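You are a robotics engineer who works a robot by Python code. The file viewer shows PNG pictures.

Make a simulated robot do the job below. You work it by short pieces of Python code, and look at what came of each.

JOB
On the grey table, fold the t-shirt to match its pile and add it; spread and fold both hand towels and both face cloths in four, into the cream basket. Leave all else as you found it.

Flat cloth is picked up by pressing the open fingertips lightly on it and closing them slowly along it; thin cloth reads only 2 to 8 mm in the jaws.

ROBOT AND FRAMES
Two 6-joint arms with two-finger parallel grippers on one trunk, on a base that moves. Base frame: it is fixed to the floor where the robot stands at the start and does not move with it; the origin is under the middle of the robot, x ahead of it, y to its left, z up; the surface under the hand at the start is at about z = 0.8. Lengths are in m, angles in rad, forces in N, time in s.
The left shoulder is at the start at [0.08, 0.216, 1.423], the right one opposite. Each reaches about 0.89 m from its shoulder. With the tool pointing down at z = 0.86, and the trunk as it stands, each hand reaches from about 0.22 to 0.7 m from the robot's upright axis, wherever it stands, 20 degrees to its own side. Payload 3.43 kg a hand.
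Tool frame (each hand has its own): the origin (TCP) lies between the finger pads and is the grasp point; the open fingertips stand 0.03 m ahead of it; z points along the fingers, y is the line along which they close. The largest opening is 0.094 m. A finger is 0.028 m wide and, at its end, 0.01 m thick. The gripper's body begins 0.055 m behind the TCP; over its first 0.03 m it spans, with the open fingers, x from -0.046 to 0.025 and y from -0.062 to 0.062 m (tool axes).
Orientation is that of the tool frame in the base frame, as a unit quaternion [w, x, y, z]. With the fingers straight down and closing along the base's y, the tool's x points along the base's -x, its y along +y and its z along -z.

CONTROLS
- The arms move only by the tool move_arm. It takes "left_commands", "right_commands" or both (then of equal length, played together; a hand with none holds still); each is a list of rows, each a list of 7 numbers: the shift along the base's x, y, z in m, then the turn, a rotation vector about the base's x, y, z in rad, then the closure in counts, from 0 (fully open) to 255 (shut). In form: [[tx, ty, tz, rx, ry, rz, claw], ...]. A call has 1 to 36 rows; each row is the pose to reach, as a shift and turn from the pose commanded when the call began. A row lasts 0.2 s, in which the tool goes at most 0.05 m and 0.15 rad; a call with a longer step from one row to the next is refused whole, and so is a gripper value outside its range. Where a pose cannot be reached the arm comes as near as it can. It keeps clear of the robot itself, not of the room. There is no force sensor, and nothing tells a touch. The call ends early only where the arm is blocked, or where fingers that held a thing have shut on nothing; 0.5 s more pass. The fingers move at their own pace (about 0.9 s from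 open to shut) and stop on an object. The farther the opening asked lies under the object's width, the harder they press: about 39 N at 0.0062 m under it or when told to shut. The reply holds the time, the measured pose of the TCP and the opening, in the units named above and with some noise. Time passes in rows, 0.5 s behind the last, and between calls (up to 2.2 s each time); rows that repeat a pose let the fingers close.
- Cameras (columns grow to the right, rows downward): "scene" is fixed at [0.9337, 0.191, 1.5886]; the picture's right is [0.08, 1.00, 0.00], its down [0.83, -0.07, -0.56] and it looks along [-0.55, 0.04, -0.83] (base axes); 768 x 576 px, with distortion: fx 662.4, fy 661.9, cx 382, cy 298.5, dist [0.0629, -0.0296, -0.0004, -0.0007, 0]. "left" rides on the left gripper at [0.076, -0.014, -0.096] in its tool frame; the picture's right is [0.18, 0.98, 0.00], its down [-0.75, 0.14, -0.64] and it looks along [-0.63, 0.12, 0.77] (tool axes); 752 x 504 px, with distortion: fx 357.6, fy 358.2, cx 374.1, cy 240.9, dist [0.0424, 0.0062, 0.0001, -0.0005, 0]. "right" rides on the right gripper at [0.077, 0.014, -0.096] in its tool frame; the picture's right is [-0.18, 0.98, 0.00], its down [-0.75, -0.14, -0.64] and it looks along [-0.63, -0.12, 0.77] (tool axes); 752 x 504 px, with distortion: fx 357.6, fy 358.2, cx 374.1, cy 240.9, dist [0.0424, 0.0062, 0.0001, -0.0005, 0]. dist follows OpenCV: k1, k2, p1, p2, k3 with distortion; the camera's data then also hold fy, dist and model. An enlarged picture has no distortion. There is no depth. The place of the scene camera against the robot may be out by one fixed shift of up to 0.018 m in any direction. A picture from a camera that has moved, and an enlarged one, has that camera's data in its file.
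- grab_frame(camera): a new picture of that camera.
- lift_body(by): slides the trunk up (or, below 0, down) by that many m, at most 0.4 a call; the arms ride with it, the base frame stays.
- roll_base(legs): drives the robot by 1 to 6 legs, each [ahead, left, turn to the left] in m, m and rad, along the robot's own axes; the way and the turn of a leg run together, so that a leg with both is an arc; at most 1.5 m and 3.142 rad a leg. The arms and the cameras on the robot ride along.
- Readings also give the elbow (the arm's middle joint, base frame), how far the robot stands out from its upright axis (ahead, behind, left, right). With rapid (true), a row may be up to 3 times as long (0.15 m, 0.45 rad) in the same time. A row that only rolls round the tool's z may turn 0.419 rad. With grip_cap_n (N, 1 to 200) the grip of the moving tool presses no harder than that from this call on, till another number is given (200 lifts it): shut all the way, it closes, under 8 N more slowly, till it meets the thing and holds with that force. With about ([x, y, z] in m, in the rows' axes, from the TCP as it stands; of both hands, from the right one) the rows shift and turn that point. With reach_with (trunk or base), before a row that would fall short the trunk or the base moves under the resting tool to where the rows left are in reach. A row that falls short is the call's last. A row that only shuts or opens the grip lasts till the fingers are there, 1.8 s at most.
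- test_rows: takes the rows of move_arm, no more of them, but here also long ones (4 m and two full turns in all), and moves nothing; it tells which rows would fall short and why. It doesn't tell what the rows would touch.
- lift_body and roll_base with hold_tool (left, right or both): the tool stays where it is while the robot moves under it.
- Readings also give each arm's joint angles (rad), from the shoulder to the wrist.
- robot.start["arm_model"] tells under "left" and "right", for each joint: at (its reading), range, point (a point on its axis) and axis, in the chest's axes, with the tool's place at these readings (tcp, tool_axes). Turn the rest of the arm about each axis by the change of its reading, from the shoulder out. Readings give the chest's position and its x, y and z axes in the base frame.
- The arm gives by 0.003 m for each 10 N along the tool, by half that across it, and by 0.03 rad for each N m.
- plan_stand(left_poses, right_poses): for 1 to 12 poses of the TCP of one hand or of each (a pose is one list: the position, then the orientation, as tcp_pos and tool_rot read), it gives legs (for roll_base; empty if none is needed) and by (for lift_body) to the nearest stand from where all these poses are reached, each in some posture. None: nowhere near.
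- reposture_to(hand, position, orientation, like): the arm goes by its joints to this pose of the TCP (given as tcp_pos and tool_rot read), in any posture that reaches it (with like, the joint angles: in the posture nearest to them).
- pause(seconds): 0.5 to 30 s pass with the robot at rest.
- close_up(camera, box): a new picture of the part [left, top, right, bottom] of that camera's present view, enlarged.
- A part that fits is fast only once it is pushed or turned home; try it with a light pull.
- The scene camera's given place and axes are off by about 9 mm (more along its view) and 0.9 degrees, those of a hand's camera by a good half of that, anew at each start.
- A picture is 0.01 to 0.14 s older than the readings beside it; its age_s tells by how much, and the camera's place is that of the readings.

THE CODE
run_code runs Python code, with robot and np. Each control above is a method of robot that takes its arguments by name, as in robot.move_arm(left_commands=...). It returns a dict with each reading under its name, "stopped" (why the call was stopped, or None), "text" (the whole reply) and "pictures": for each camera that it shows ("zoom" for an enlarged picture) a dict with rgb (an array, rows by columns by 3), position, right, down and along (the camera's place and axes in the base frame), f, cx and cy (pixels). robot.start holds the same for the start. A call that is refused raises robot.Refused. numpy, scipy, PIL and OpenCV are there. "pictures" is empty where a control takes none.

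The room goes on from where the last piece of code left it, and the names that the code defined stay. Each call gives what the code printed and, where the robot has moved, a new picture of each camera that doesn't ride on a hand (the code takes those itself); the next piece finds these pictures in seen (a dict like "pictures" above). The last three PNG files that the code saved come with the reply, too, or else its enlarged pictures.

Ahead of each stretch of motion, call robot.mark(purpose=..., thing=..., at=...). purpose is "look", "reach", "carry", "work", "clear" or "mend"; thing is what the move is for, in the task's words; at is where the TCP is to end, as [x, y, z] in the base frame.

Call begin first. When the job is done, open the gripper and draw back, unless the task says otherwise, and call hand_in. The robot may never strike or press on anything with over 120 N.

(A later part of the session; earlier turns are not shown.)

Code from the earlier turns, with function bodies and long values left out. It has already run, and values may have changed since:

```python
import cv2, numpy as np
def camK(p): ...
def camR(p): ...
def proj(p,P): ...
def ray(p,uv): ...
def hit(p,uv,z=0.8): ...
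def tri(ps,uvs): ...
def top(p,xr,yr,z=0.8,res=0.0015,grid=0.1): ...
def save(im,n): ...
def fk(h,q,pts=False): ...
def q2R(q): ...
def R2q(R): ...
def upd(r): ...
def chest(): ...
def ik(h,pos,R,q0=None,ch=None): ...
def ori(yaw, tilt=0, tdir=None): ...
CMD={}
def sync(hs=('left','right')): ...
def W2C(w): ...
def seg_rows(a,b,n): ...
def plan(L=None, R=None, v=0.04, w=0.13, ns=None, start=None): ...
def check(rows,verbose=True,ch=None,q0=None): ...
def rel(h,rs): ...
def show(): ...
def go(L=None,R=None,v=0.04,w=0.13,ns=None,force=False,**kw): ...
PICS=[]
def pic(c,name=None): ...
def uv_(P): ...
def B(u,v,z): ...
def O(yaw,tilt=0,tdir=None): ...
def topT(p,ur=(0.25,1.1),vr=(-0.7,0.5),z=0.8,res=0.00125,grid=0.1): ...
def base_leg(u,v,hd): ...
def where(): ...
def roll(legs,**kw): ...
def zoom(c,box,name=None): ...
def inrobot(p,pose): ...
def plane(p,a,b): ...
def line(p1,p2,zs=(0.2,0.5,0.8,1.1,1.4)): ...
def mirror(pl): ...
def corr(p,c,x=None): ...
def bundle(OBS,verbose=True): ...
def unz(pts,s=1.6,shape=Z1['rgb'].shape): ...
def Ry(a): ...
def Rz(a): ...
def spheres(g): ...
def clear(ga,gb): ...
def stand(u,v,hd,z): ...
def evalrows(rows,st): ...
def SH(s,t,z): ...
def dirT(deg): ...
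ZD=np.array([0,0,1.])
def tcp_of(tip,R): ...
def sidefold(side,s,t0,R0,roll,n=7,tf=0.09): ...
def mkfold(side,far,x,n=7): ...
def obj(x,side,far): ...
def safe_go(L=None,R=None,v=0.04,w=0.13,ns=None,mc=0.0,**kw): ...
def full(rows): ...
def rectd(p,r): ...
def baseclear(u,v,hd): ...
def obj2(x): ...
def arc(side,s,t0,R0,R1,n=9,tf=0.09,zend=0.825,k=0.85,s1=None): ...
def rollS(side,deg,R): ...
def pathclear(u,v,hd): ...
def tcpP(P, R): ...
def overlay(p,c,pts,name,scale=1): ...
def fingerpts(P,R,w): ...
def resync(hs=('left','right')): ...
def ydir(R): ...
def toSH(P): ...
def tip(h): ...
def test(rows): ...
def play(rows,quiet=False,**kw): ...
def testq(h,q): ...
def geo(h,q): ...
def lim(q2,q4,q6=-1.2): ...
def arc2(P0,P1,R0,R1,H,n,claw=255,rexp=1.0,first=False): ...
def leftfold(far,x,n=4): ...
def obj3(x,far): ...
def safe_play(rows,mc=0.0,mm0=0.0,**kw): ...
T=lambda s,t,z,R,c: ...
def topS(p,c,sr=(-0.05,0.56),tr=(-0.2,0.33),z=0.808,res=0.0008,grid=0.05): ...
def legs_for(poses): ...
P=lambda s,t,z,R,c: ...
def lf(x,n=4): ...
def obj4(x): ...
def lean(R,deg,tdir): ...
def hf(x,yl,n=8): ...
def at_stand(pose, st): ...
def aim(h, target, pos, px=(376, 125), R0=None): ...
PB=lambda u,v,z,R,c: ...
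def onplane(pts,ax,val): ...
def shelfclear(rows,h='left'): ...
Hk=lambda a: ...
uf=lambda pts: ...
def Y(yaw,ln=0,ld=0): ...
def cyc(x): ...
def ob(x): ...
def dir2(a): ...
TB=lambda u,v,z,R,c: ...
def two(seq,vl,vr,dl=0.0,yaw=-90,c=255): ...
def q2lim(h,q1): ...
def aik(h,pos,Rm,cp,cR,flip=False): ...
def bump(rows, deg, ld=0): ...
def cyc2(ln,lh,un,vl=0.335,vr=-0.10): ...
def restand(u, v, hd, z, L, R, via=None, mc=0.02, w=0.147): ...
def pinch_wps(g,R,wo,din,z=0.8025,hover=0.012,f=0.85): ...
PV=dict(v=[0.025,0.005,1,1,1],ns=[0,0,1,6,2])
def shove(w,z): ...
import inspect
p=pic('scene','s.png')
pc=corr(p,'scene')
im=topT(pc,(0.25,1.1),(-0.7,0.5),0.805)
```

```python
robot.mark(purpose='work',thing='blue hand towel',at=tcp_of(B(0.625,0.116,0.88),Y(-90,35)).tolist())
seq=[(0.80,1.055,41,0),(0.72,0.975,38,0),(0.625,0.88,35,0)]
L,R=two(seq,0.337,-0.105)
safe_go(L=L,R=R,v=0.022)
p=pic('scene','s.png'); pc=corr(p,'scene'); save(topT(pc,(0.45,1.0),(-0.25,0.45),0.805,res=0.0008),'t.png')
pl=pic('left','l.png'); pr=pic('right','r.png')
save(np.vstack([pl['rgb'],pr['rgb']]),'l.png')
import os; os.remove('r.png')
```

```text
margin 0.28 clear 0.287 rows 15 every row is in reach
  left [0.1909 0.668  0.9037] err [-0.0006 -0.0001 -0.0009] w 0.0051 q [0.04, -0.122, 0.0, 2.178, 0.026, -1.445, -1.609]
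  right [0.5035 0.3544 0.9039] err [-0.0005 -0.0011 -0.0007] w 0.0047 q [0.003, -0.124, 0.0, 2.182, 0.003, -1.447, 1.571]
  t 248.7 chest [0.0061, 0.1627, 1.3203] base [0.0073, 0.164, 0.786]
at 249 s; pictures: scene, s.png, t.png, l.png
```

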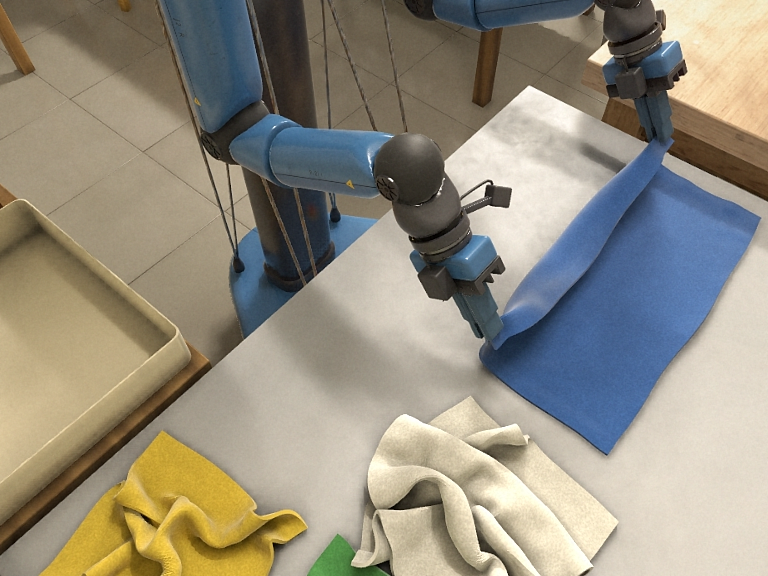

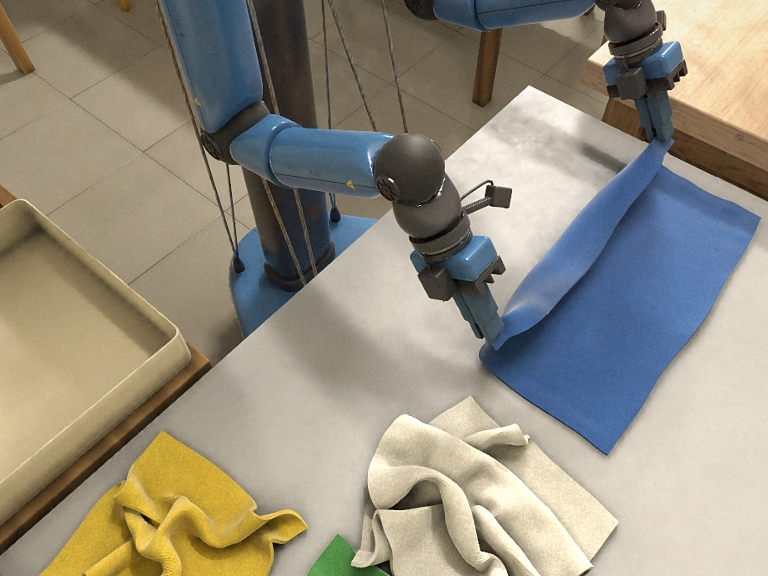

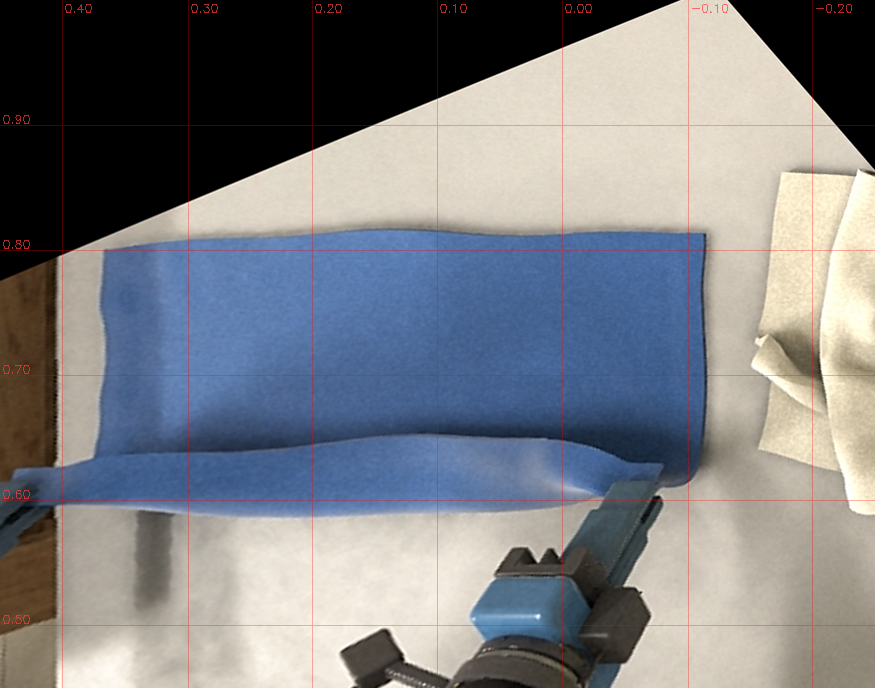

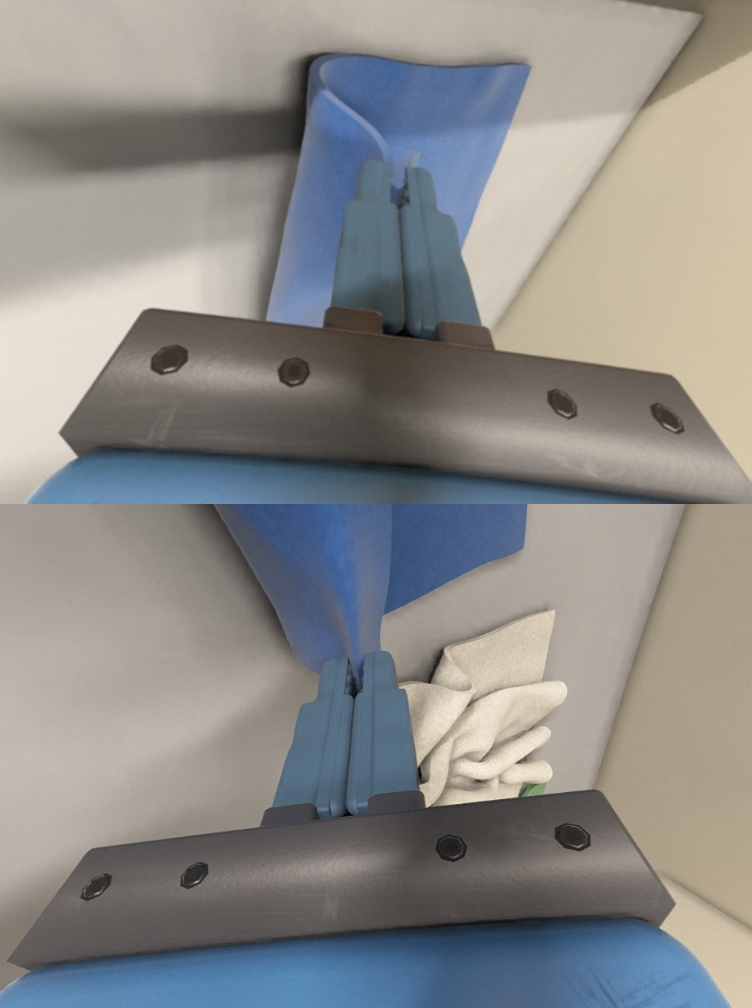

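```python
robot.mark(purpose='work',thing='blue hand towel',at=tcp_of(B(0.75,0.116,0.855),Y(-90,40)).tolist())
seq=[(0.66,0.892,37,0),(0.70,0.886,39,0),(0.73,0.872,40,0),(0.752,0.853,40,0)]
L=[TB(u-0.006*(i+1)/4,0.338,z,Y(-90,ln),255) for i,(u,z,ln,_) in enumerate(seq)]
R=[TB(u+0.003*(i+1)/4,-0.106,z,Y(-90,ln),255) for i,(u,z,ln,_) in enumerate(seq)]
safe_go(L=L,R=R,v=0.02)
p=pic('scene'); pc=corr(p,'scene'); save(topT(pc,(0.55,0.9),(-0.2,0.45),0.805,res=0.0008),'t.png')
z=zoom('scene',(470,130,768,480),'z.png')
pl=pic('left'); pr=pic('right')
save(np.vstack([pl['rgb'],pr['rgb']]),'l.png')
```

```text
margin 0.42 clear 0.288 rows 9 every row is in reach
  left [0.275  0.7537 0.8749] err [ 0.0001  0.0008 -0.0011] w 0.0051 q [0.03, 0.129, 0.0, 1.77, 0.019, -1.203, -1.597]
  right [0.596  0.4453 0.8752] err [ 0.0008  0.     -0.0008] w 0.0047 q [0.003, 0.154, 0.0, 1.74, 0.0, -1.199, 1.567]
  t 251.4 chest [0.007, 0.1637, 1.3202] base [0.0073, 0.1641, 0.786]
at 252 s; pictures: scene, t.png, z.png, l.png
```

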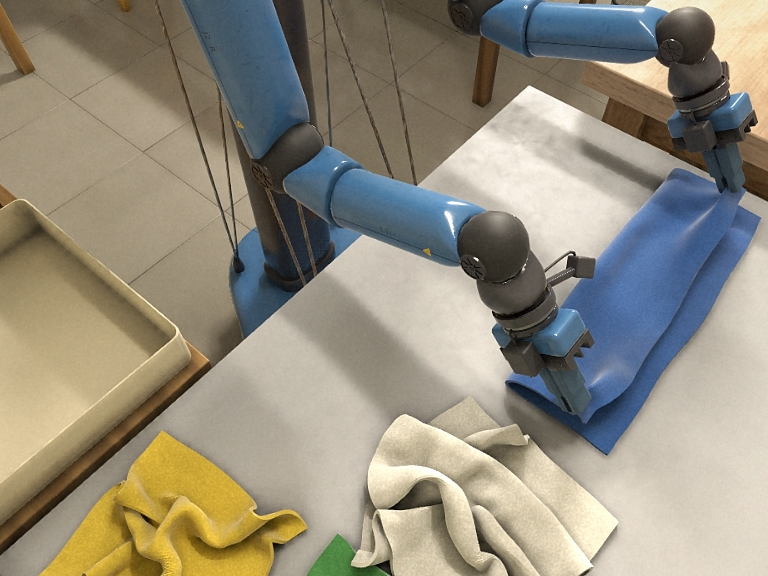

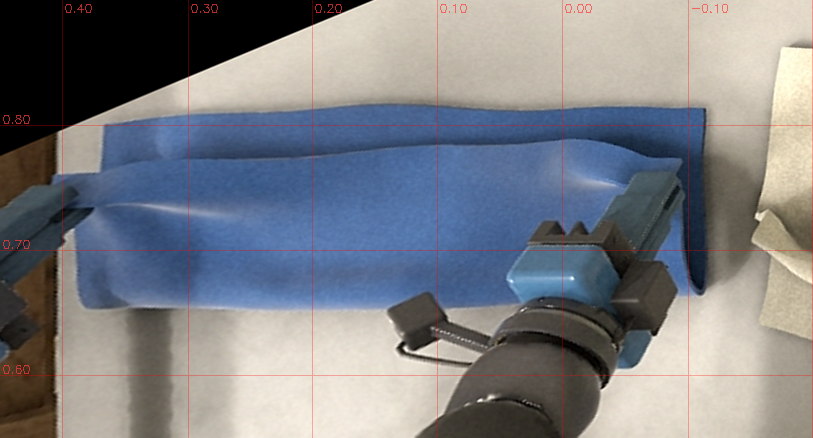

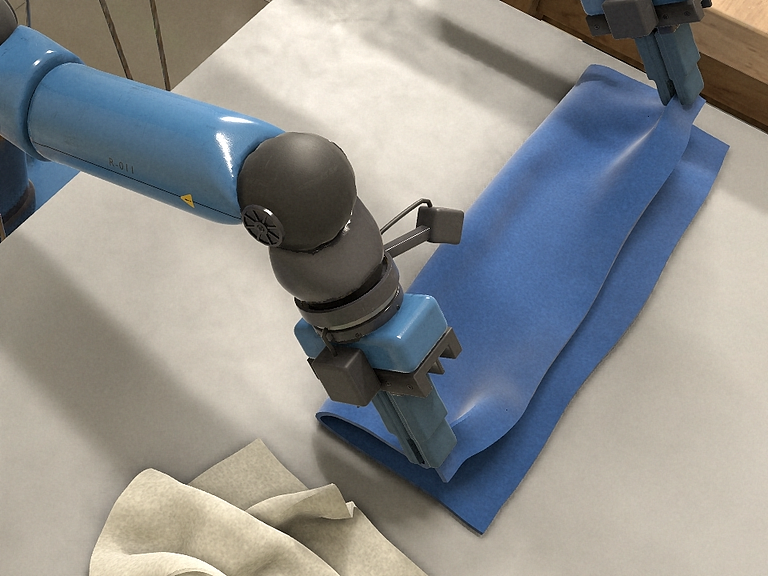

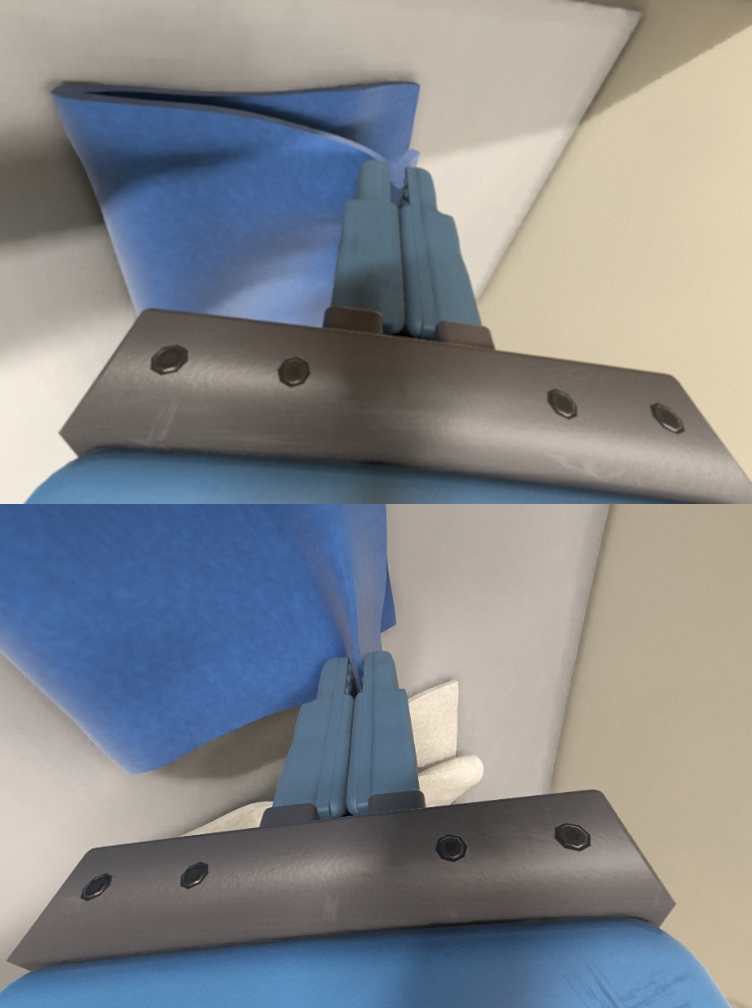

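```python
robot.mark(purpose='work',thing='blue hand towel',at=tcp_of(B(0.762,0.116,0.826),Y(-90,47)).tolist())
Rr=Y(-90,47)
safe_go(L=[TB(0.753,0.338,0.838,Y(-90,44),255),TB(0.757,0.338,0.826,Rr,255)],R=[TB(0.762,-0.106,0.838,Y(-90,44),255),TB(0.766,-0.106,0.826,Rr,255)],v=0.012,quiet=True)
z=zoom('scene',(470,130,768,480),'z0.png')
pl=pic('left'); pr=pic('right')
save(np.vstack([pl['rgb'],pr['rgb']]),'l.png')
p=pic('scene'); pc=corr(p,'scene'); save(topT(pc,(0.55,0.9),(-0.2,0.45),0.808,res=0.0008),'t.png')
```

```text
margin 0.82 clear 0.289 rows 4 every row is in reach
at 253 s; pictures: scene, z0.png, l.png, t.png
```

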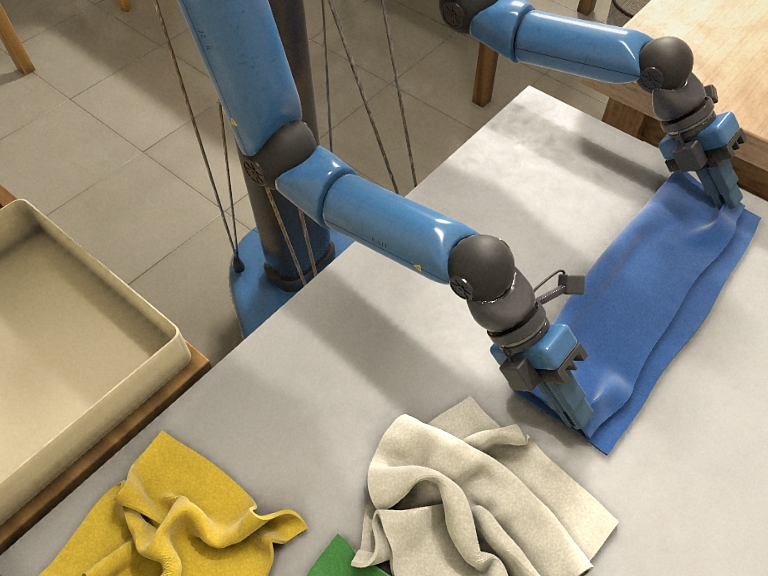

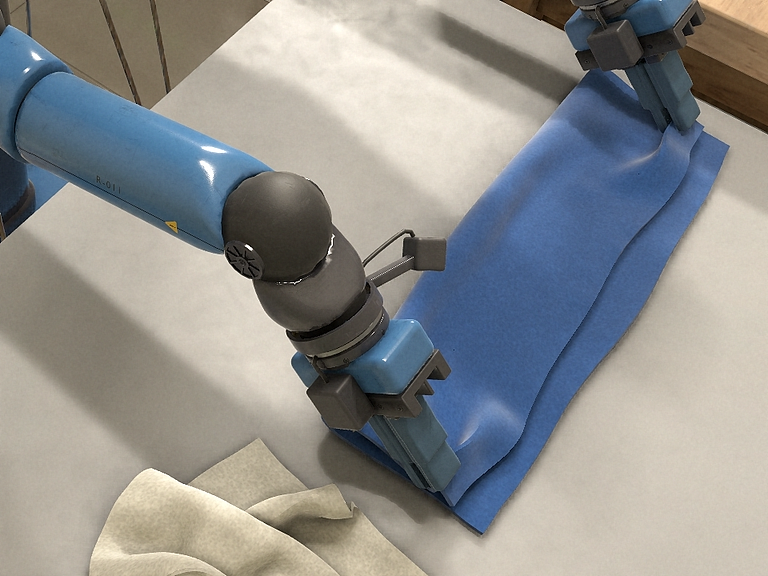

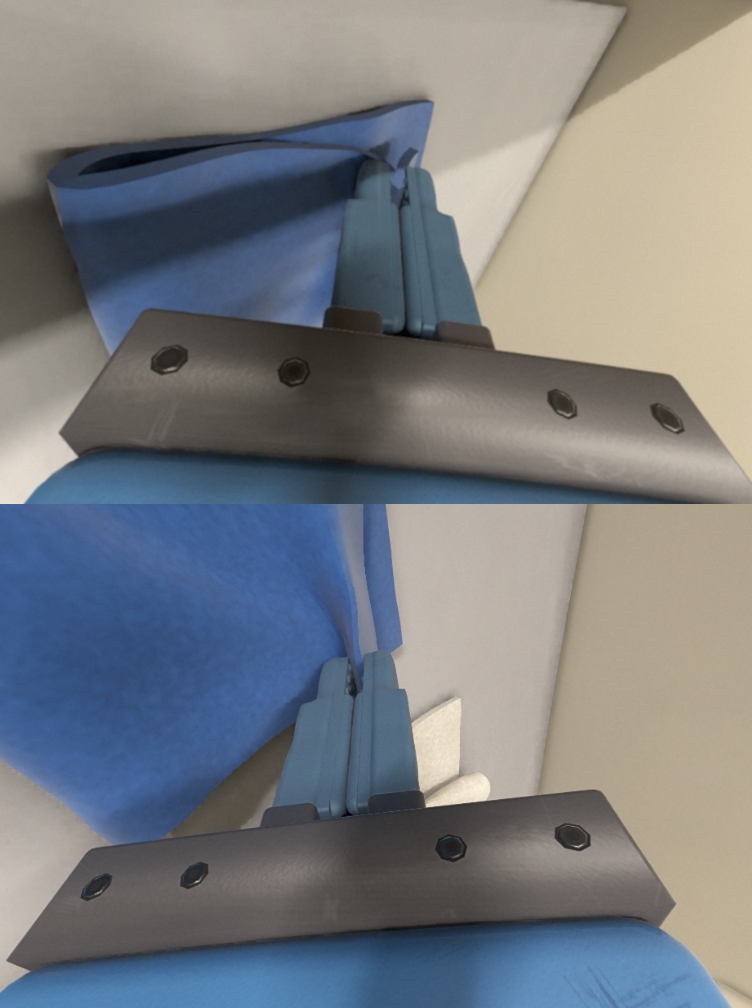

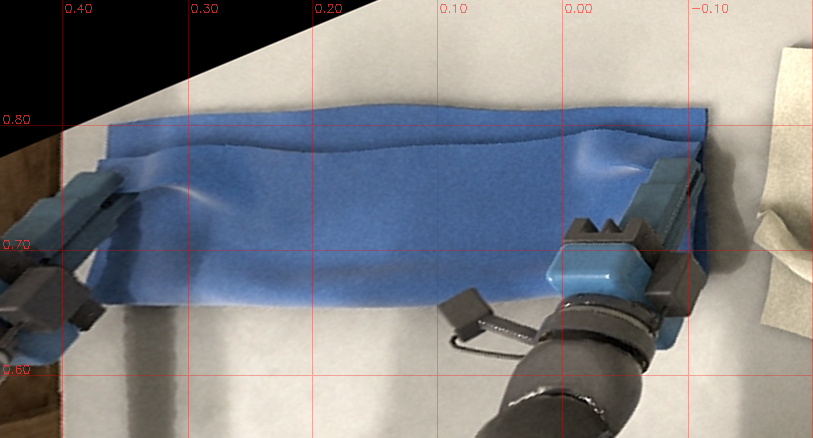

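```python
robot.mark(purpose='work',thing='blue hand towel',at=tcp_of(B(0.772,0.116,0.826),Y(-90,47)).tolist())
safe_go(L=[TB(0.757,0.342,0.852,Rr,255),TB(0.768,0.342,0.85,Rr,255),TB(0.768,0.338,0.826,Rr,255)],R=[TB(0.764,-0.111,0.852,Rr,255),TB(0.774,-0.111,0.85,Rr,255),TB(0.774,-0.106,0.826,Rr,255)],v=0.012,ns=[2,2,3],quiet=True)
z=zoom('scene',(470,130,768,480),'z0.png')
p=pic('scene'); pc=corr(p,'scene'); save(topT(pc,(0.55,0.9),(-0.2,0.45),0.808,res=0.0008),'t.png'); show()
```

```text
margin 0.81 clear 0.289 rows 8 every row is in reach
  left [0.2887 0.7666 0.8451] err [ 0.0002  0.0001 -0.0014] w 0.0051 q [0.03, 0.115, 0.0, 1.641, 0.028, -0.941, -1.602]
  right [0.6069 0.4563 0.845 ] err [ 0.0002 -0.0005 -0.0015] w 0.0047 q [0.005, 0.127, 0.0, 1.621, 0.003, -0.927, 1.567]
  t 254.9 chest [0.0067, 0.1634, 1.3202] base [0.0073, 0.164, 0.786]
at 255 s; pictures: scene, z0.png, t.png
```

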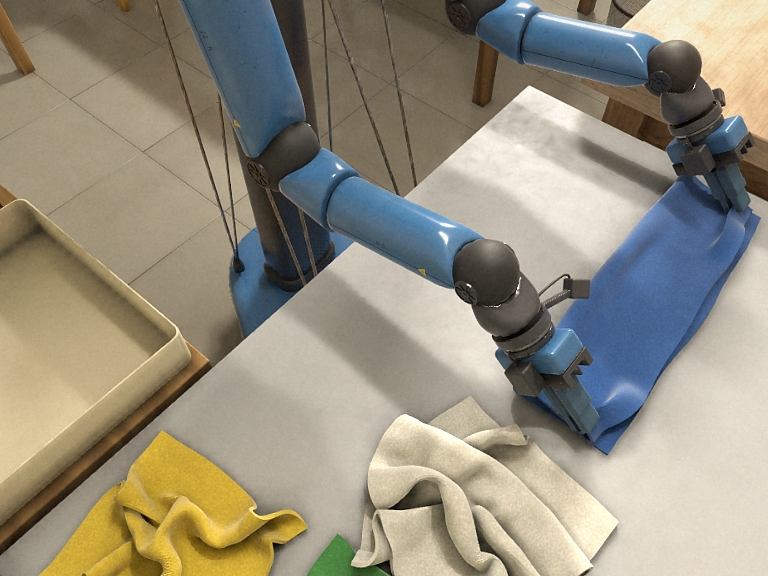

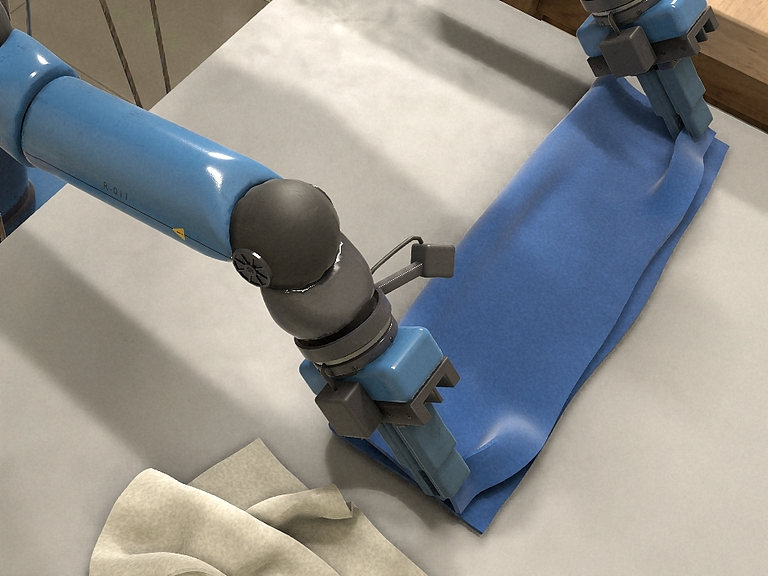

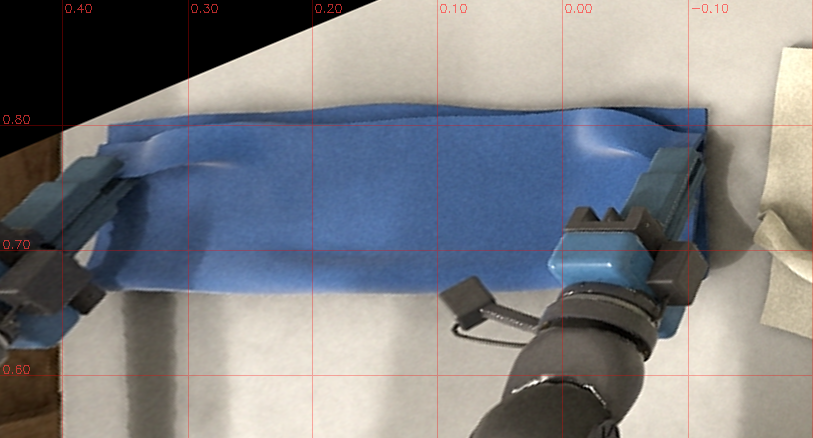

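```python
def rel_open(h,w,side=1.0,back=0.0):
    # open to w with the lower finger standing still
    p,R,c=CMD[h]; y=R.apply([0,1,0]); y=y if y[2]>0 else -y
    return (p+y*(w-0.005)/2*side-R.apply([0,0,1])*back,R,W2C(w))
robot.mark(purpose='clear',thing='blue hand towel',at=tcp_of(B(0.70,0.0,0.93),Y(-45,15)).tolist())
L=[rel_open('left',0.04),(rel_open('left',0.04,back=0.02)[0]+ZD*0.03,None,None),TB(0.66,0.33,0.97,Y(-75,30),W2C(0.045)),TB(0.56,0.33,1.0,Y(-60,25),W2C(0.045))]
R=[rel_open('right',0.04),(rel_open('right',0.04,back=0.02)[0]+ZD*0.03,None,None),TB(0.70,-0.06,0.92,Y(-65,28),W2C(0.055)),TB(0.68,0.0,0.94,Y(-35,15),W2C(0.065))]
safe_go(L=L,R=R,v=[0.01,0.02,0.045,0.045],w=0.147,ns=[4,0,0,0])
p=pic('scene'); pc=corr(p,'scene'); save(topT(pc,(0.55,0.9),(-0.2,0.45),0.808,res=0.0008),'t.png')
pl=pic('left'); pr=pic('right')
save(np.vstack([pl['rgb'],pr['rgb']]),'l.png')
```

```text
margin -0.15 clear 0.220 rows 15 left hand would fall short: row 14, 15 (row 14: joint 5 at its end (1 is at the shoulder); short by 0.018 m and 0.052 rad; the last pose is in reach with the trunk moved by 0.05 m; with reach_with the robot looks for a place from which the rows are in reach)
13 [ 0.01  0.09  0.    2.44  0.   -2.08 -1.12] -0.07 [-0.21  0.32  0.    1.92 -0.06 -1.93  0.92] 0.07 0.224
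14 [ 0.01  0.07  0.    2.52  0.01 -2.16 -1.06] -0.15 [-0.24  0.36  0.    1.9  -0.07 -2.    0.82] 0.01 0.22
Traceback (most recent call last):
  File "code118", line 8, in <module>
    safe_go(L=L,R=R,v=[0.01,0.02,0.045,0.045],w=0.147,ns=[4,0,0,0])
    ~~~~~~~^^^^^^^^^^^^^^^^^^^^^^^^^^^^^^^^^^^^^^^^^^^^^^^^^^^^^^^^
  File "code22", line 3, in safe_go
    rows=plan(L,R,v,w,ns); return safe_play(rows,mc=mc,**kw)
                                  ~~~~~~~~~^^^^^^^^^^^^^^^^^
  File "code35", line 10, in safe_play
    raise RuntimeError('bad plan')
RuntimeError: bad plan
at 255 s; pictures: scene
```

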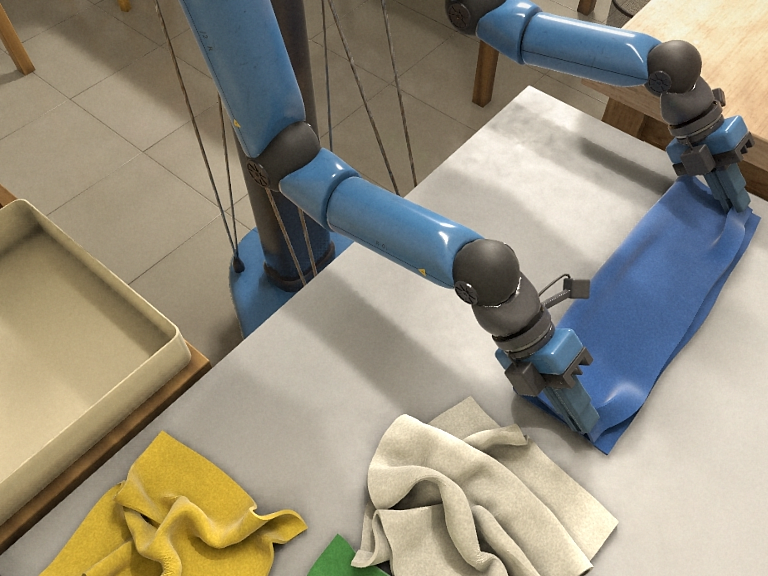

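```python
def marg(h,u,v,z,R,st):
    q,m,g=aik(h,tcp_of(B(u,v,z),R),R.as_matrix(),*st); return m
for zt in(1.32,1.39,1.43,1.46,1.5,1.55):
    st=stand(0.12,0.11,0,zt)
    print(zt,[round(marg('right',0.739,0.125,z,Y(0),st),2) for z in(0.80,0.9,1.0,1.05,1.09)],[round(marg('right',u,v,1.10,Y(0),st),2) for u,v in((0.7,-0.1),(0.6,-0.3),(0.45,-0.45),(0.22,-0.55))])
print(robot.start['text'][:1500])
print([(i,c,t) for i,(c,t,p) in enumerate(PICS) if c in('right','left')][:200])
```

```text
1.32 [np.float64(0.4), np.float64(0.14), np.float64(-0.1), np.float64(-0.2), np.float64(-0.27)] [np.float64(-0.52), np.float64(-0.65), np.float64(-0.7), np.float64(-0.65)]
1.39 [np.float64(-0.2), np.float64(0.34), np.float64(0.06), np.float64(-0.05), np.float64(-0.14)] [np.float64(-0.38), np.float64(-0.49), np.float64(-0.53), np.float64(-0.49)]
1.43 [np.float64(-0.41), np.float64(0.39), np.float64(0.17), np.float64(0.04), np.float64(-0.05)] [np.float64(-0.28), np.float64(-0.39), np.float64(-0.42), np.float64(-0.39)]
1.46 [np.float64(-0.59), np.float64(0.21), np.float64(0.25), np.float64(0.11), np.float64(0.02)] [np.float64(-0.21), np.float64(-0.31), np.float64(-0.34), np.float64(-0.31)]
1.5 [np.float64(-0.83), np.float64(-0.25), np.float64(0.38), np.float64(0.22), np.float64(0.11)] [np.float64(-0.11), np.float64(-0.2), np.float64(-0.22), np.float64(-0.2)]
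1.55 [np.float64(-1.15), np.float64(-0.53), np.float64(0.28), np.float64(0.38), np.float64(0.25)] [np.float64(0.03), np.float64(-0.06), np.float64(-0.08), np.float64(-0.06)]
t: 0.0
left_tcp_pos: [0.5368, 0.3618, 0.9994]
left_tool_rot: [0.0, 0.0, 1.0, 0.0]
left_width: 0.094
left_joint angles: [0.309, 0.401, 0.0, 1.604, 0.0, -2.005, -0.309]
left_elbow: [0.247, 0.269, 1.104]
right_tcp_pos: [0.4549, -0.0728, 0.9226]
right_tool_rot: [0.0, 0.0, 1.0, 0.0]
right_width: 0.094
right_joint angles: [-0.365, 0.138, 0.0, 1.733, 0.0, -1.869, 0.365]
right_elbow: [0.161, -0.185, 1.07]
trunk travel left (down, up): [-0.755, 0.085]
robot x, y, heading: [-0.0047, -0.0019, 0.0]
stands out: [0.59, 0.41, 0.42, 0.38]
chest position: [0.0003, 0.0001, 1.4233]
chest axes: [[1.0, 0.0, -0.0002], [0.0, 1.0, -0.0001], [0.0002, 0.0001, 1.0]]
[(0, 'right', 2.6), (1, 'left', 7.2), (2, 'right', 7.2), (3, 'left', 10.2), (4, 'right', 10.2), (5, 'left', 13.0), (9, 'left', 16.1), (13, 'left', 23.0), (14, 'right', 23.0), (15, 'left', 24.2), (16, 'right', 24.2), (17, 'left', 26.7), (18, 'right', 26.7), (19, 'left', 29.1), (20, 'right', 29.1), (21, 'left', 32.9), (22, 'right', 32.9), (25, 'right', 48.4), (28, 'right', 53.0), (30, 'left', 57.1), (31, 'right', 57.1), (32, 'left', 60.0), (33, 'right', 60.0), (34, 'left', 64.3), (35, 'right', 64.3), (36, 'left', 70.8), (37, 'right', 70.8), (39, 'left', 75.8), (40, 'right', 75.8), (43, 'left', 79.3), (44, 'right', 79.3), (45, 'left', 82.1), (46, 'right', 82.1), (47, 'left', 85.5), (48, 'right', 85.5), (49, 'left', 87.8), (50, 'right', 87.8), (52, 'left', 91.0), (53, 'right', 91.0), (56, 'left', 94.6), (57, 'left', 95.9), (58, 'left', 98.5), (60, 'left', 101.0), (61, 'right', 101.0), (63, 'right', 105.2), (64, 'left', 117.9), (65, 'right', 117.9), (67, 'right', 117.9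), (68, 'right', 117.9), (69, 'right', 117.9), (70, 'right', 117.9), (71, 'right', 120.2), (73, 'left', 120.2), (76, 'right', 120.2), (77, 'right', 120.2), (78, 'right', 120.2), (79, 'right', 120.2), (80, 'right', 125.8), (82, 'right', 125.8), (83, 'right', 128.3), (85, 'left', 128.3), (86, 'right', 134.0), (88, 'left', 134.0), (89, 'right', 138.0), (91, 'left', 138.0), (93, 'right', 142.2), (95, 'left', 142.2), (100, 'right', 145.9), (101, 'left', 156.8), (102, 'right', 156.8), (103, 'left', 159.5), (104, 'right', 159.5), (105, 'left', 160.7), (106, 'right', 160.7), (107, 'left', 164.7), (108, 'left', 169.3), (109, 'right', 169.3), (113, 'left', 176.6), (114, 'right', 176.6), (115, 'left', 182.3), (116, 'right', 182.3), (118, 'left', 185.4), (119, 'right', 185.4), (121, 'left', 191.0), (122, 'right', 191.0), (124, 'left', 194.3), (125, 'right', 194.3), (126, 'left', 198.0), (127, 'right', 198.0), (129, 'left', 201.6), (130, 'right', 201.6), (132, 'left', 206.7), (133, 'right', 206.7), (135, 'left', 213.2), (136, 'right', 213.2), (137, 'left', 217.0), (138, 'right', 217.0), (139, 'left', 221.3), (140, 'left', 224.6), (141, 'right', 224.6), (145, 'left', 231.2), (148, 'left', 235.9), (149, 'left', 239.9), (150, 'left', 243.3), (151, 'right', 243.3), (153, 'left', 243.3), (154, 'right', 243.3), (157, 'left', 248.7), (158, 'right', 248.7), (161, 'left', 251.4), (162, 'right', 251.4), (164, 'left', 253.0), (165, 'right', 253.0)]
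at 255 s; pictures: none, as the robot has not moved
```

```python
cor=np.array([B(-0.05,-0.36,0.855),B(0.31,-0.36,0.855),B(0.31,-0.62,0.855),B(-0.05,-0.62,0.855)])
good=[]
for i,(c,t,p) in enumerate(PICS):
    if c in('left','right'):
        d=(cor-np.array(p['position']))@np.array(p['along']); 
        if (d>0.05).sum()<2: continue
        uv=proj(corr(p,c),cor); H,W=p['rgb'].shape[:2]
        ok=(d>0.05)&(uv[:,0]>0)&(uv[:,0]<W)&(uv[:,1]>0)&(uv[:,1]<330)
        if ok.sum()>=2: good.append(i); print(i,c,t,ok,uv.round(0).tolist(),uv_(p['position']).round(2))
z=zoom('scene',(0,170,260,560),'z.png')
if good:
    ims=[PICS[i][2]['rgb'] for i in good[:4]]
    while len(ims)<4: ims.append(ims[0]*0)
    save(np.vstack([np.hstack(ims[:2]),np.hstack(ims[2:])]),'g.png')
```

```text
at 255 s; pictures: z.png
```

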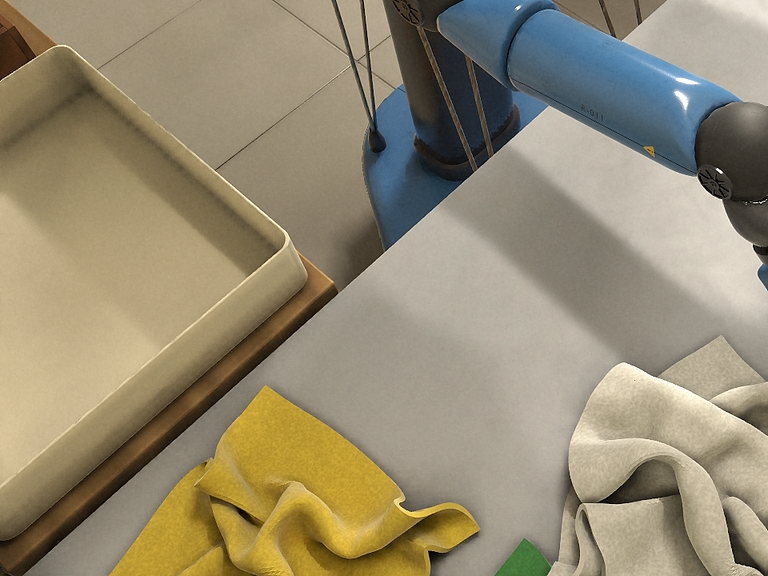

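```python
pts=np.array([B(u,v,0.83) for u in(-0.05,0.13,0.31) for v in(-0.36,-0.49,-0.62)])
good=[]
for i,(c,t,p) in enumerate(PICS):
    if c in('left','right'):
        d=(pts-np.array(p['position']))@np.array(p['along']); 
        if (d>0.05).sum()<1: continue
        uv=proj(corr(p,c),pts); H,W=p['rgb'].shape[:2]
        ok=(d>0.05)&(uv[:,0]>0)&(uv[:,0]<W)&(uv[:,1]>0)&(uv[:,1]<330)
        if ok.sum()>=1: good.append(i); print(i,c,t,ok.astype(int),uv_(p['position']).round(2))
if good:
    ims=[PICS[i][2]['rgb'] for i in good[:4]]
    while len(ims)<4: ims.append(ims[0]*0)
    save(np.vstack([np.hstack(ims[:2]),np.hstack(ims[2:])]),'g.png')
zc=corr(z,'scene')
for zz in(0.80,0.855):
    print(zz,uv_(hit(zc,[(62,46),(288,238),(0,490),(0,82),(307,280),(0,541),(336,290),(85,90)],zz)).round(3).tolist())
```

```text
102 right 156.8 [0 0 0 0 0 0 1 0 0] [[ 0.57 -0.32  0.99]]
106 right 160.7 [0 0 0 0 0 0 1 0 0] [[ 0.55 -0.32  0.99]]
0.8 [[-0.094, -0.333, 0.8], [0.275, -0.333, 0.8], [0.282, -0.635, 0.8], [-0.1, -0.403, 0.8], [0.323, -0.351, 0.8], [0.317, -0.656, 0.8], [0.351, -0.341, 0.8], [-0.023, -0.352, 0.8]]
0.855 [[-0.032, -0.345, 0.855], [0.312, -0.346, 0.855], [0.318, -0.626, 0.855], [-0.037, -0.41, 0.855], [0.356, -0.362, 0.855], [0.351, -0.646, 0.855], [0.382, -0.353, 0.855], [0.034, -0.363, 0.855]]
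at 255 s; pictures: g.png
```

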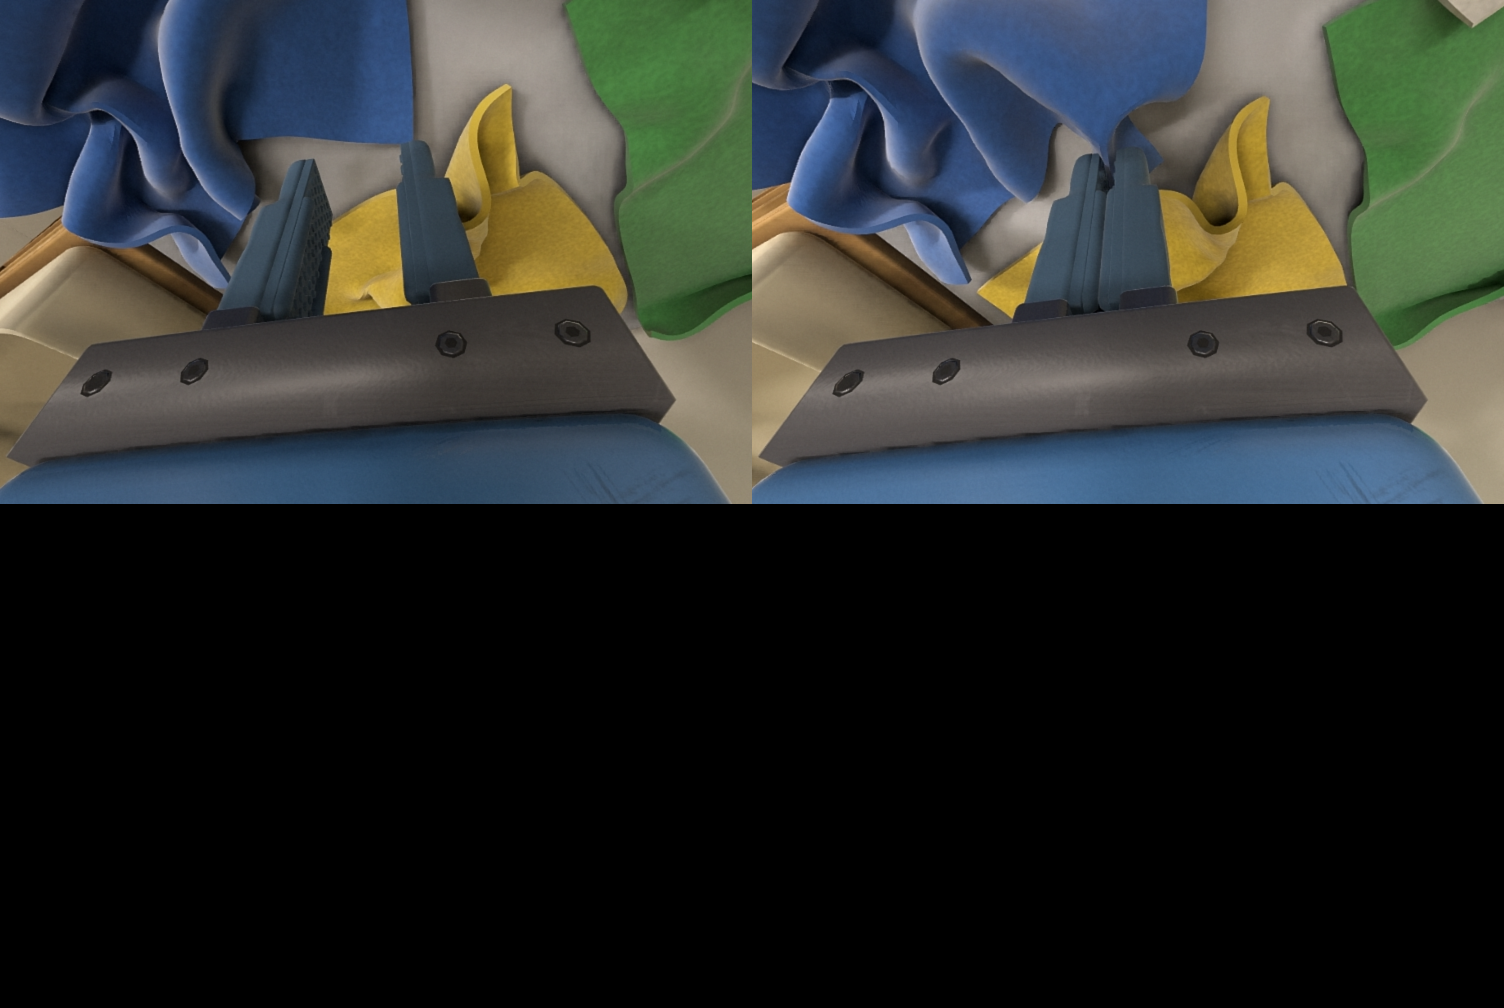

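```python
p102=PICS[102][2]; save(cv2.resize(p102['rgb'][200:400,0:260],None,fx=4,fy=4,interpolation=cv2.INTER_CUBIC),'a.png')
z2=zoom('scene',(140,310,240,385),'z.png')
z3=zoom('scene',(0,185,100,260),'z3.png')
```

```text
at 255 s; pictures: a.png, z.png, z3.png
```

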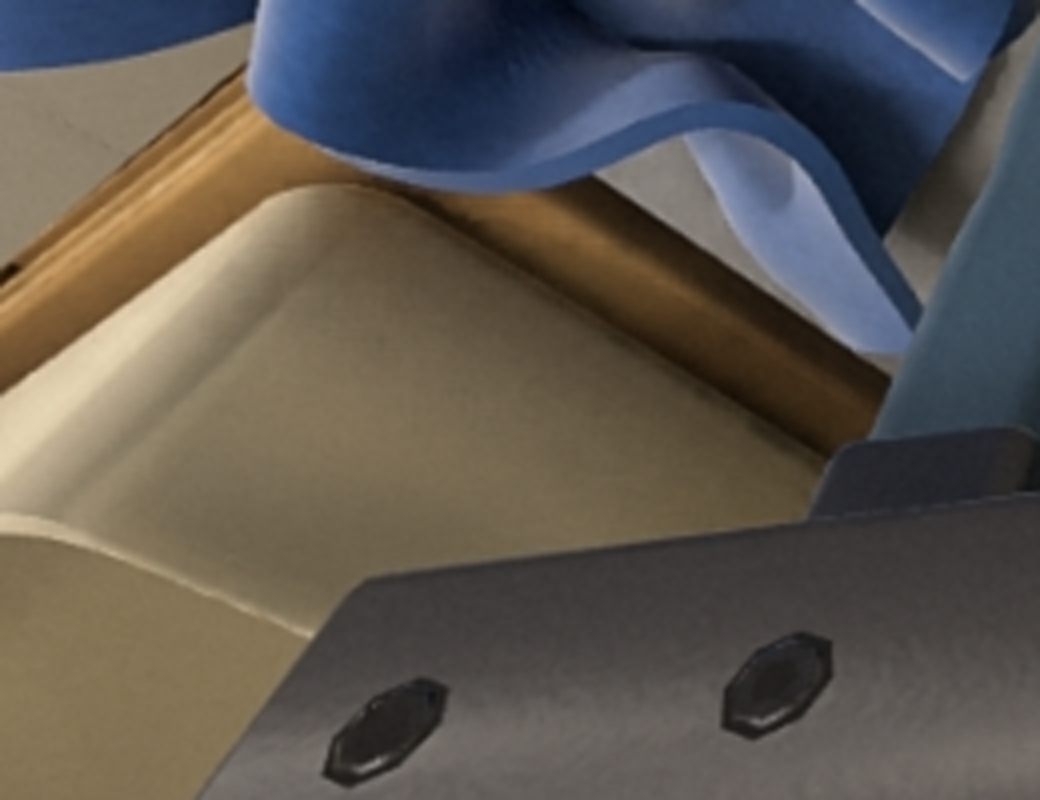

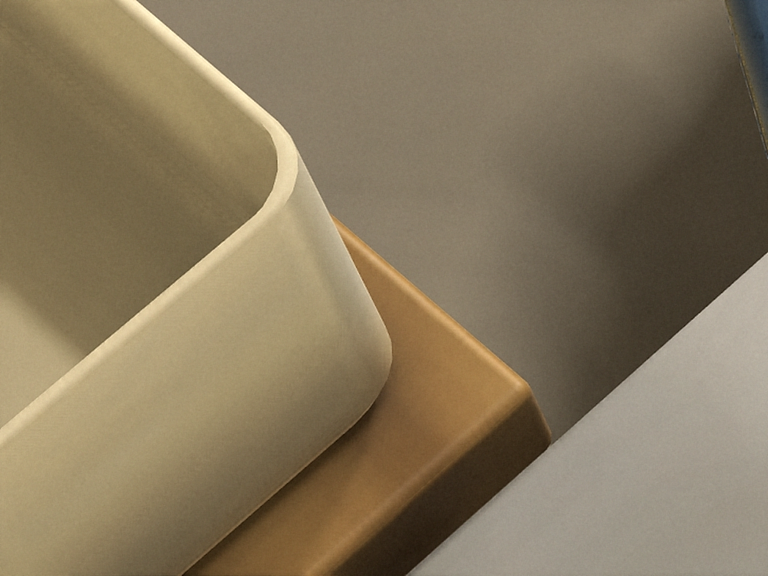

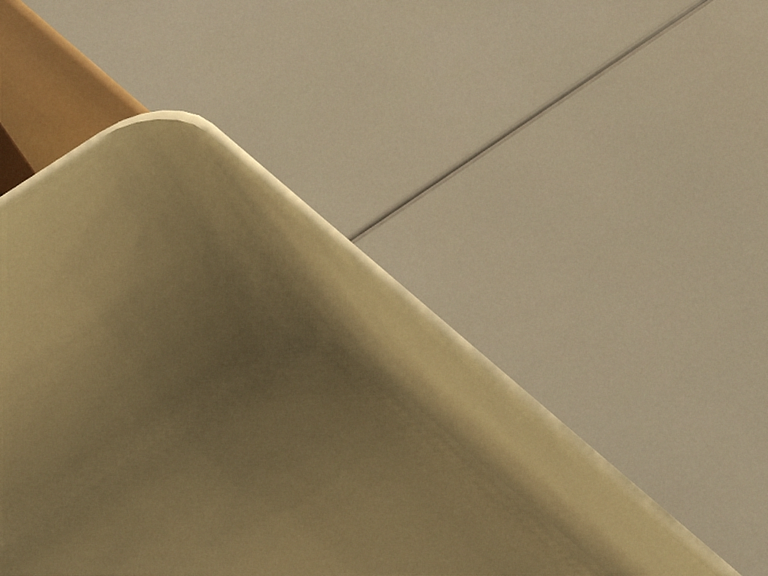

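```python
c2=corr(z2,'scene'); c3=corr(z3,'scene'); ch=corr(p102,'right')
A=lambda x,y:((x+0.5)/4-0.5,(y+0.5)/4-0.5+200)
for nm,s,h,zs in(('bottom',[(200,560),(340,432)],[A(500,255),A(800,455)],np.arange(0.77,0.83,0.01)),('rim',[(60,383),(230,238)],[A(150,567),A(300,630)],np.arange(0.83,0.91,0.01))):
    for zz in zs: print(nm,round(zz,3),uv_(hit(c2,s,zz))[:,:2].round(3).tolist(),uv_(hit(ch,h,zz))[:,:2].round(3).tolist())
print('stand edge',[ (zz,uv_(hit(c2,[(340,225),(520,385)],zz))[:,:2].round(3).tolist(),uv_(hit(ch,[A(0,305),A(230,110)],zz))[:,:2].round(3).tolist()) for zz in(0.78,0.8,0.82)])
```

```text
bottom 0.77 [[0.308, -0.391], [0.307, -0.358]] [[0.284, -0.381], [0.279, -0.458]]
bottom 0.78 [[0.314, -0.393], [0.313, -0.36]] [[0.297, -0.378], [0.293, -0.452]]
bottom 0.79 [[0.32, -0.394], [0.319, -0.362]] [[0.31, -0.375], [0.306, -0.445]]
bottom 0.8 [[0.326, -0.396], [0.325, -0.364]] [[0.324, -0.373], [0.32, -0.439]]
bottom 0.81 [[0.332, -0.397], [0.331, -0.366]] [[0.337, -0.37], [0.333, -0.433]]
bottom 0.82 [[0.338, -0.399], [0.337, -0.368]] [[0.35, -0.368], [0.347, -0.427]]
rim 0.83 [[0.3, -0.394], [0.3, -0.357]] [[0.243, -0.376], [0.242, -0.402]]
rim 0.84 [[0.306, -0.396], [0.306, -0.359]] [[0.263, -0.373], [0.263, -0.397]]
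rim 0.85 [[0.313, -0.397], [0.313, -0.361]] [[0.284, -0.369], [0.284, -0.392]]
rim 0.86 [[0.32, -0.399], [0.32, -0.364]] [[0.305, -0.366], [0.305, -0.387]]
rim 0.87 [[0.326, -0.4], [0.326, -0.366]] [[0.326, -0.363], [0.326, -0.382]]
rim 0.88 [[0.333, -0.402], [0.333, -0.368]] [[0.347, -0.36], [0.347, -0.377]]
rim 0.89 [[0.34, -0.403], [0.339, -0.37]] [[0.368, -0.356], [0.368, -0.372]]
rim 0.9 [[0.346, -0.405], [0.346, -0.372]] [[0.389, -0.353], [0.389, -0.367]]
rim 0.91 [[0.353, -0.407], [0.353, -0.374]] [[0.41, -0.35], [0.41, -0.362]]
stand edge [(0.78, [[0.28, -0.332], [0.33, -0.333]], [[0.208, -0.333], [0.293, -0.331]]), (0.8, [[0.293, -0.337], [0.342, -0.338]], [[0.243, -0.332], [0.32, -0.331]]), (0.82, [[0.306, -0.341], [0.353, -0.342]], [[0.278, -0.331], [0.347, -0.33]])]
at 255 s; pictures: none, as the robot has not moved
```

```python
p=pic('scene'); pc=corr(p,'scene'); save(topT(pc,(-0.1,0.4),(-0.7,-0.28),0.87,res=0.0006,grid=0.05),'t.png')
```

```text
at 255 s; pictures: t.png
```

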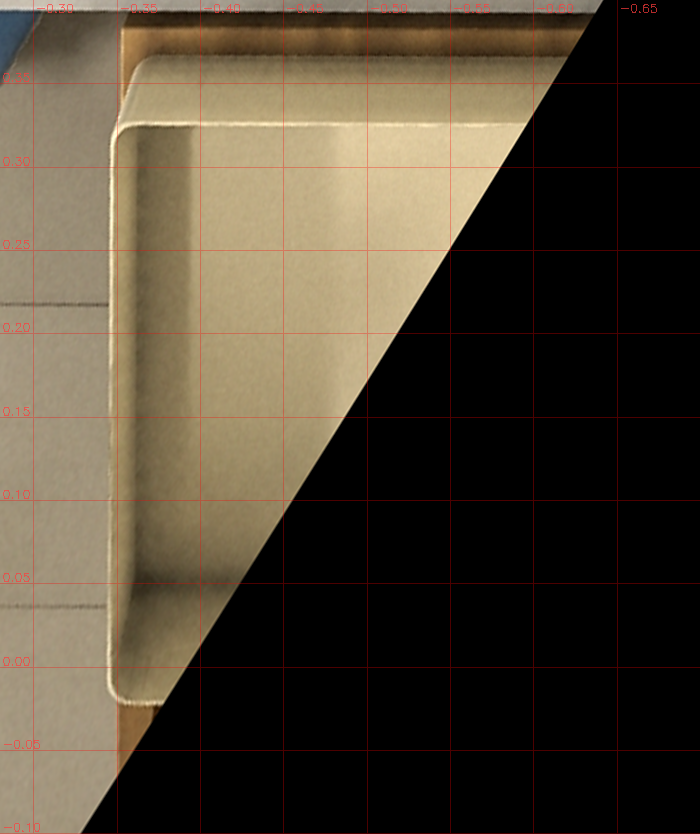

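```python
pts=np.array([B(u,v,z) for z in(1.1,1.38) for u in(0.05,0.3,0.55) for v in(-0.66,-0.45)])
good=[]
for i,(c,t,p) in enumerate(PICS):
    if c in('left','right','scene'):
        d=(pts-np.array(p['position']))@np.array(p['along']); 
        if (d>0.05).sum()<1: continue
        uv=proj(corr(p,c),pts); H,W=p['rgb'].shape[:2]
        ok=(d>0.05)&(uv[:,0]>0)&(uv[:,0]<W)&(uv[:,1]>0)&((uv[:,1]<330)|(c=='scene')|(((uv[:,0]<50)|(uv[:,0]>700))&(uv[:,1]<420)))
        if ok.sum()>=1 and (c!='scene' or i<12): good.append(i); print(i,c,t,ok.astype(int),uv_(p['position']).round(2))
```

```text
0 right 2.6 [0 0 1 0 1 0 0 0 0 0 0 0] [[ 0.34 -0.5   1.24]]
100 right 145.9 [0 0 0 0 1 1 0 0 1 1 1 1] [[0.53 0.62 1.08]]
at 255 s; pictures: none, as the robot has not moved
```

```python
overlay(PICS[100][2],'right',pts,'a.png'); save(PICS[0][2]['rgb'],'b.png')
print(proj(corr(PICS[100][2],'right'),pts).round(0))
```

```text
[[  -251.    360.]
 [-10000. -10000.]
 [   -43.    281.]
 [   -73.    294.]
 [    86.    230.]
 [    89.    230.]
 [  -114.    459.]
 [  -170.    524.]
 [    42.    372.]
 [    35.    402.]
 [   147.    312.]
 [   159.    327.]]
at 255 s; pictures: a.png, b.png
```

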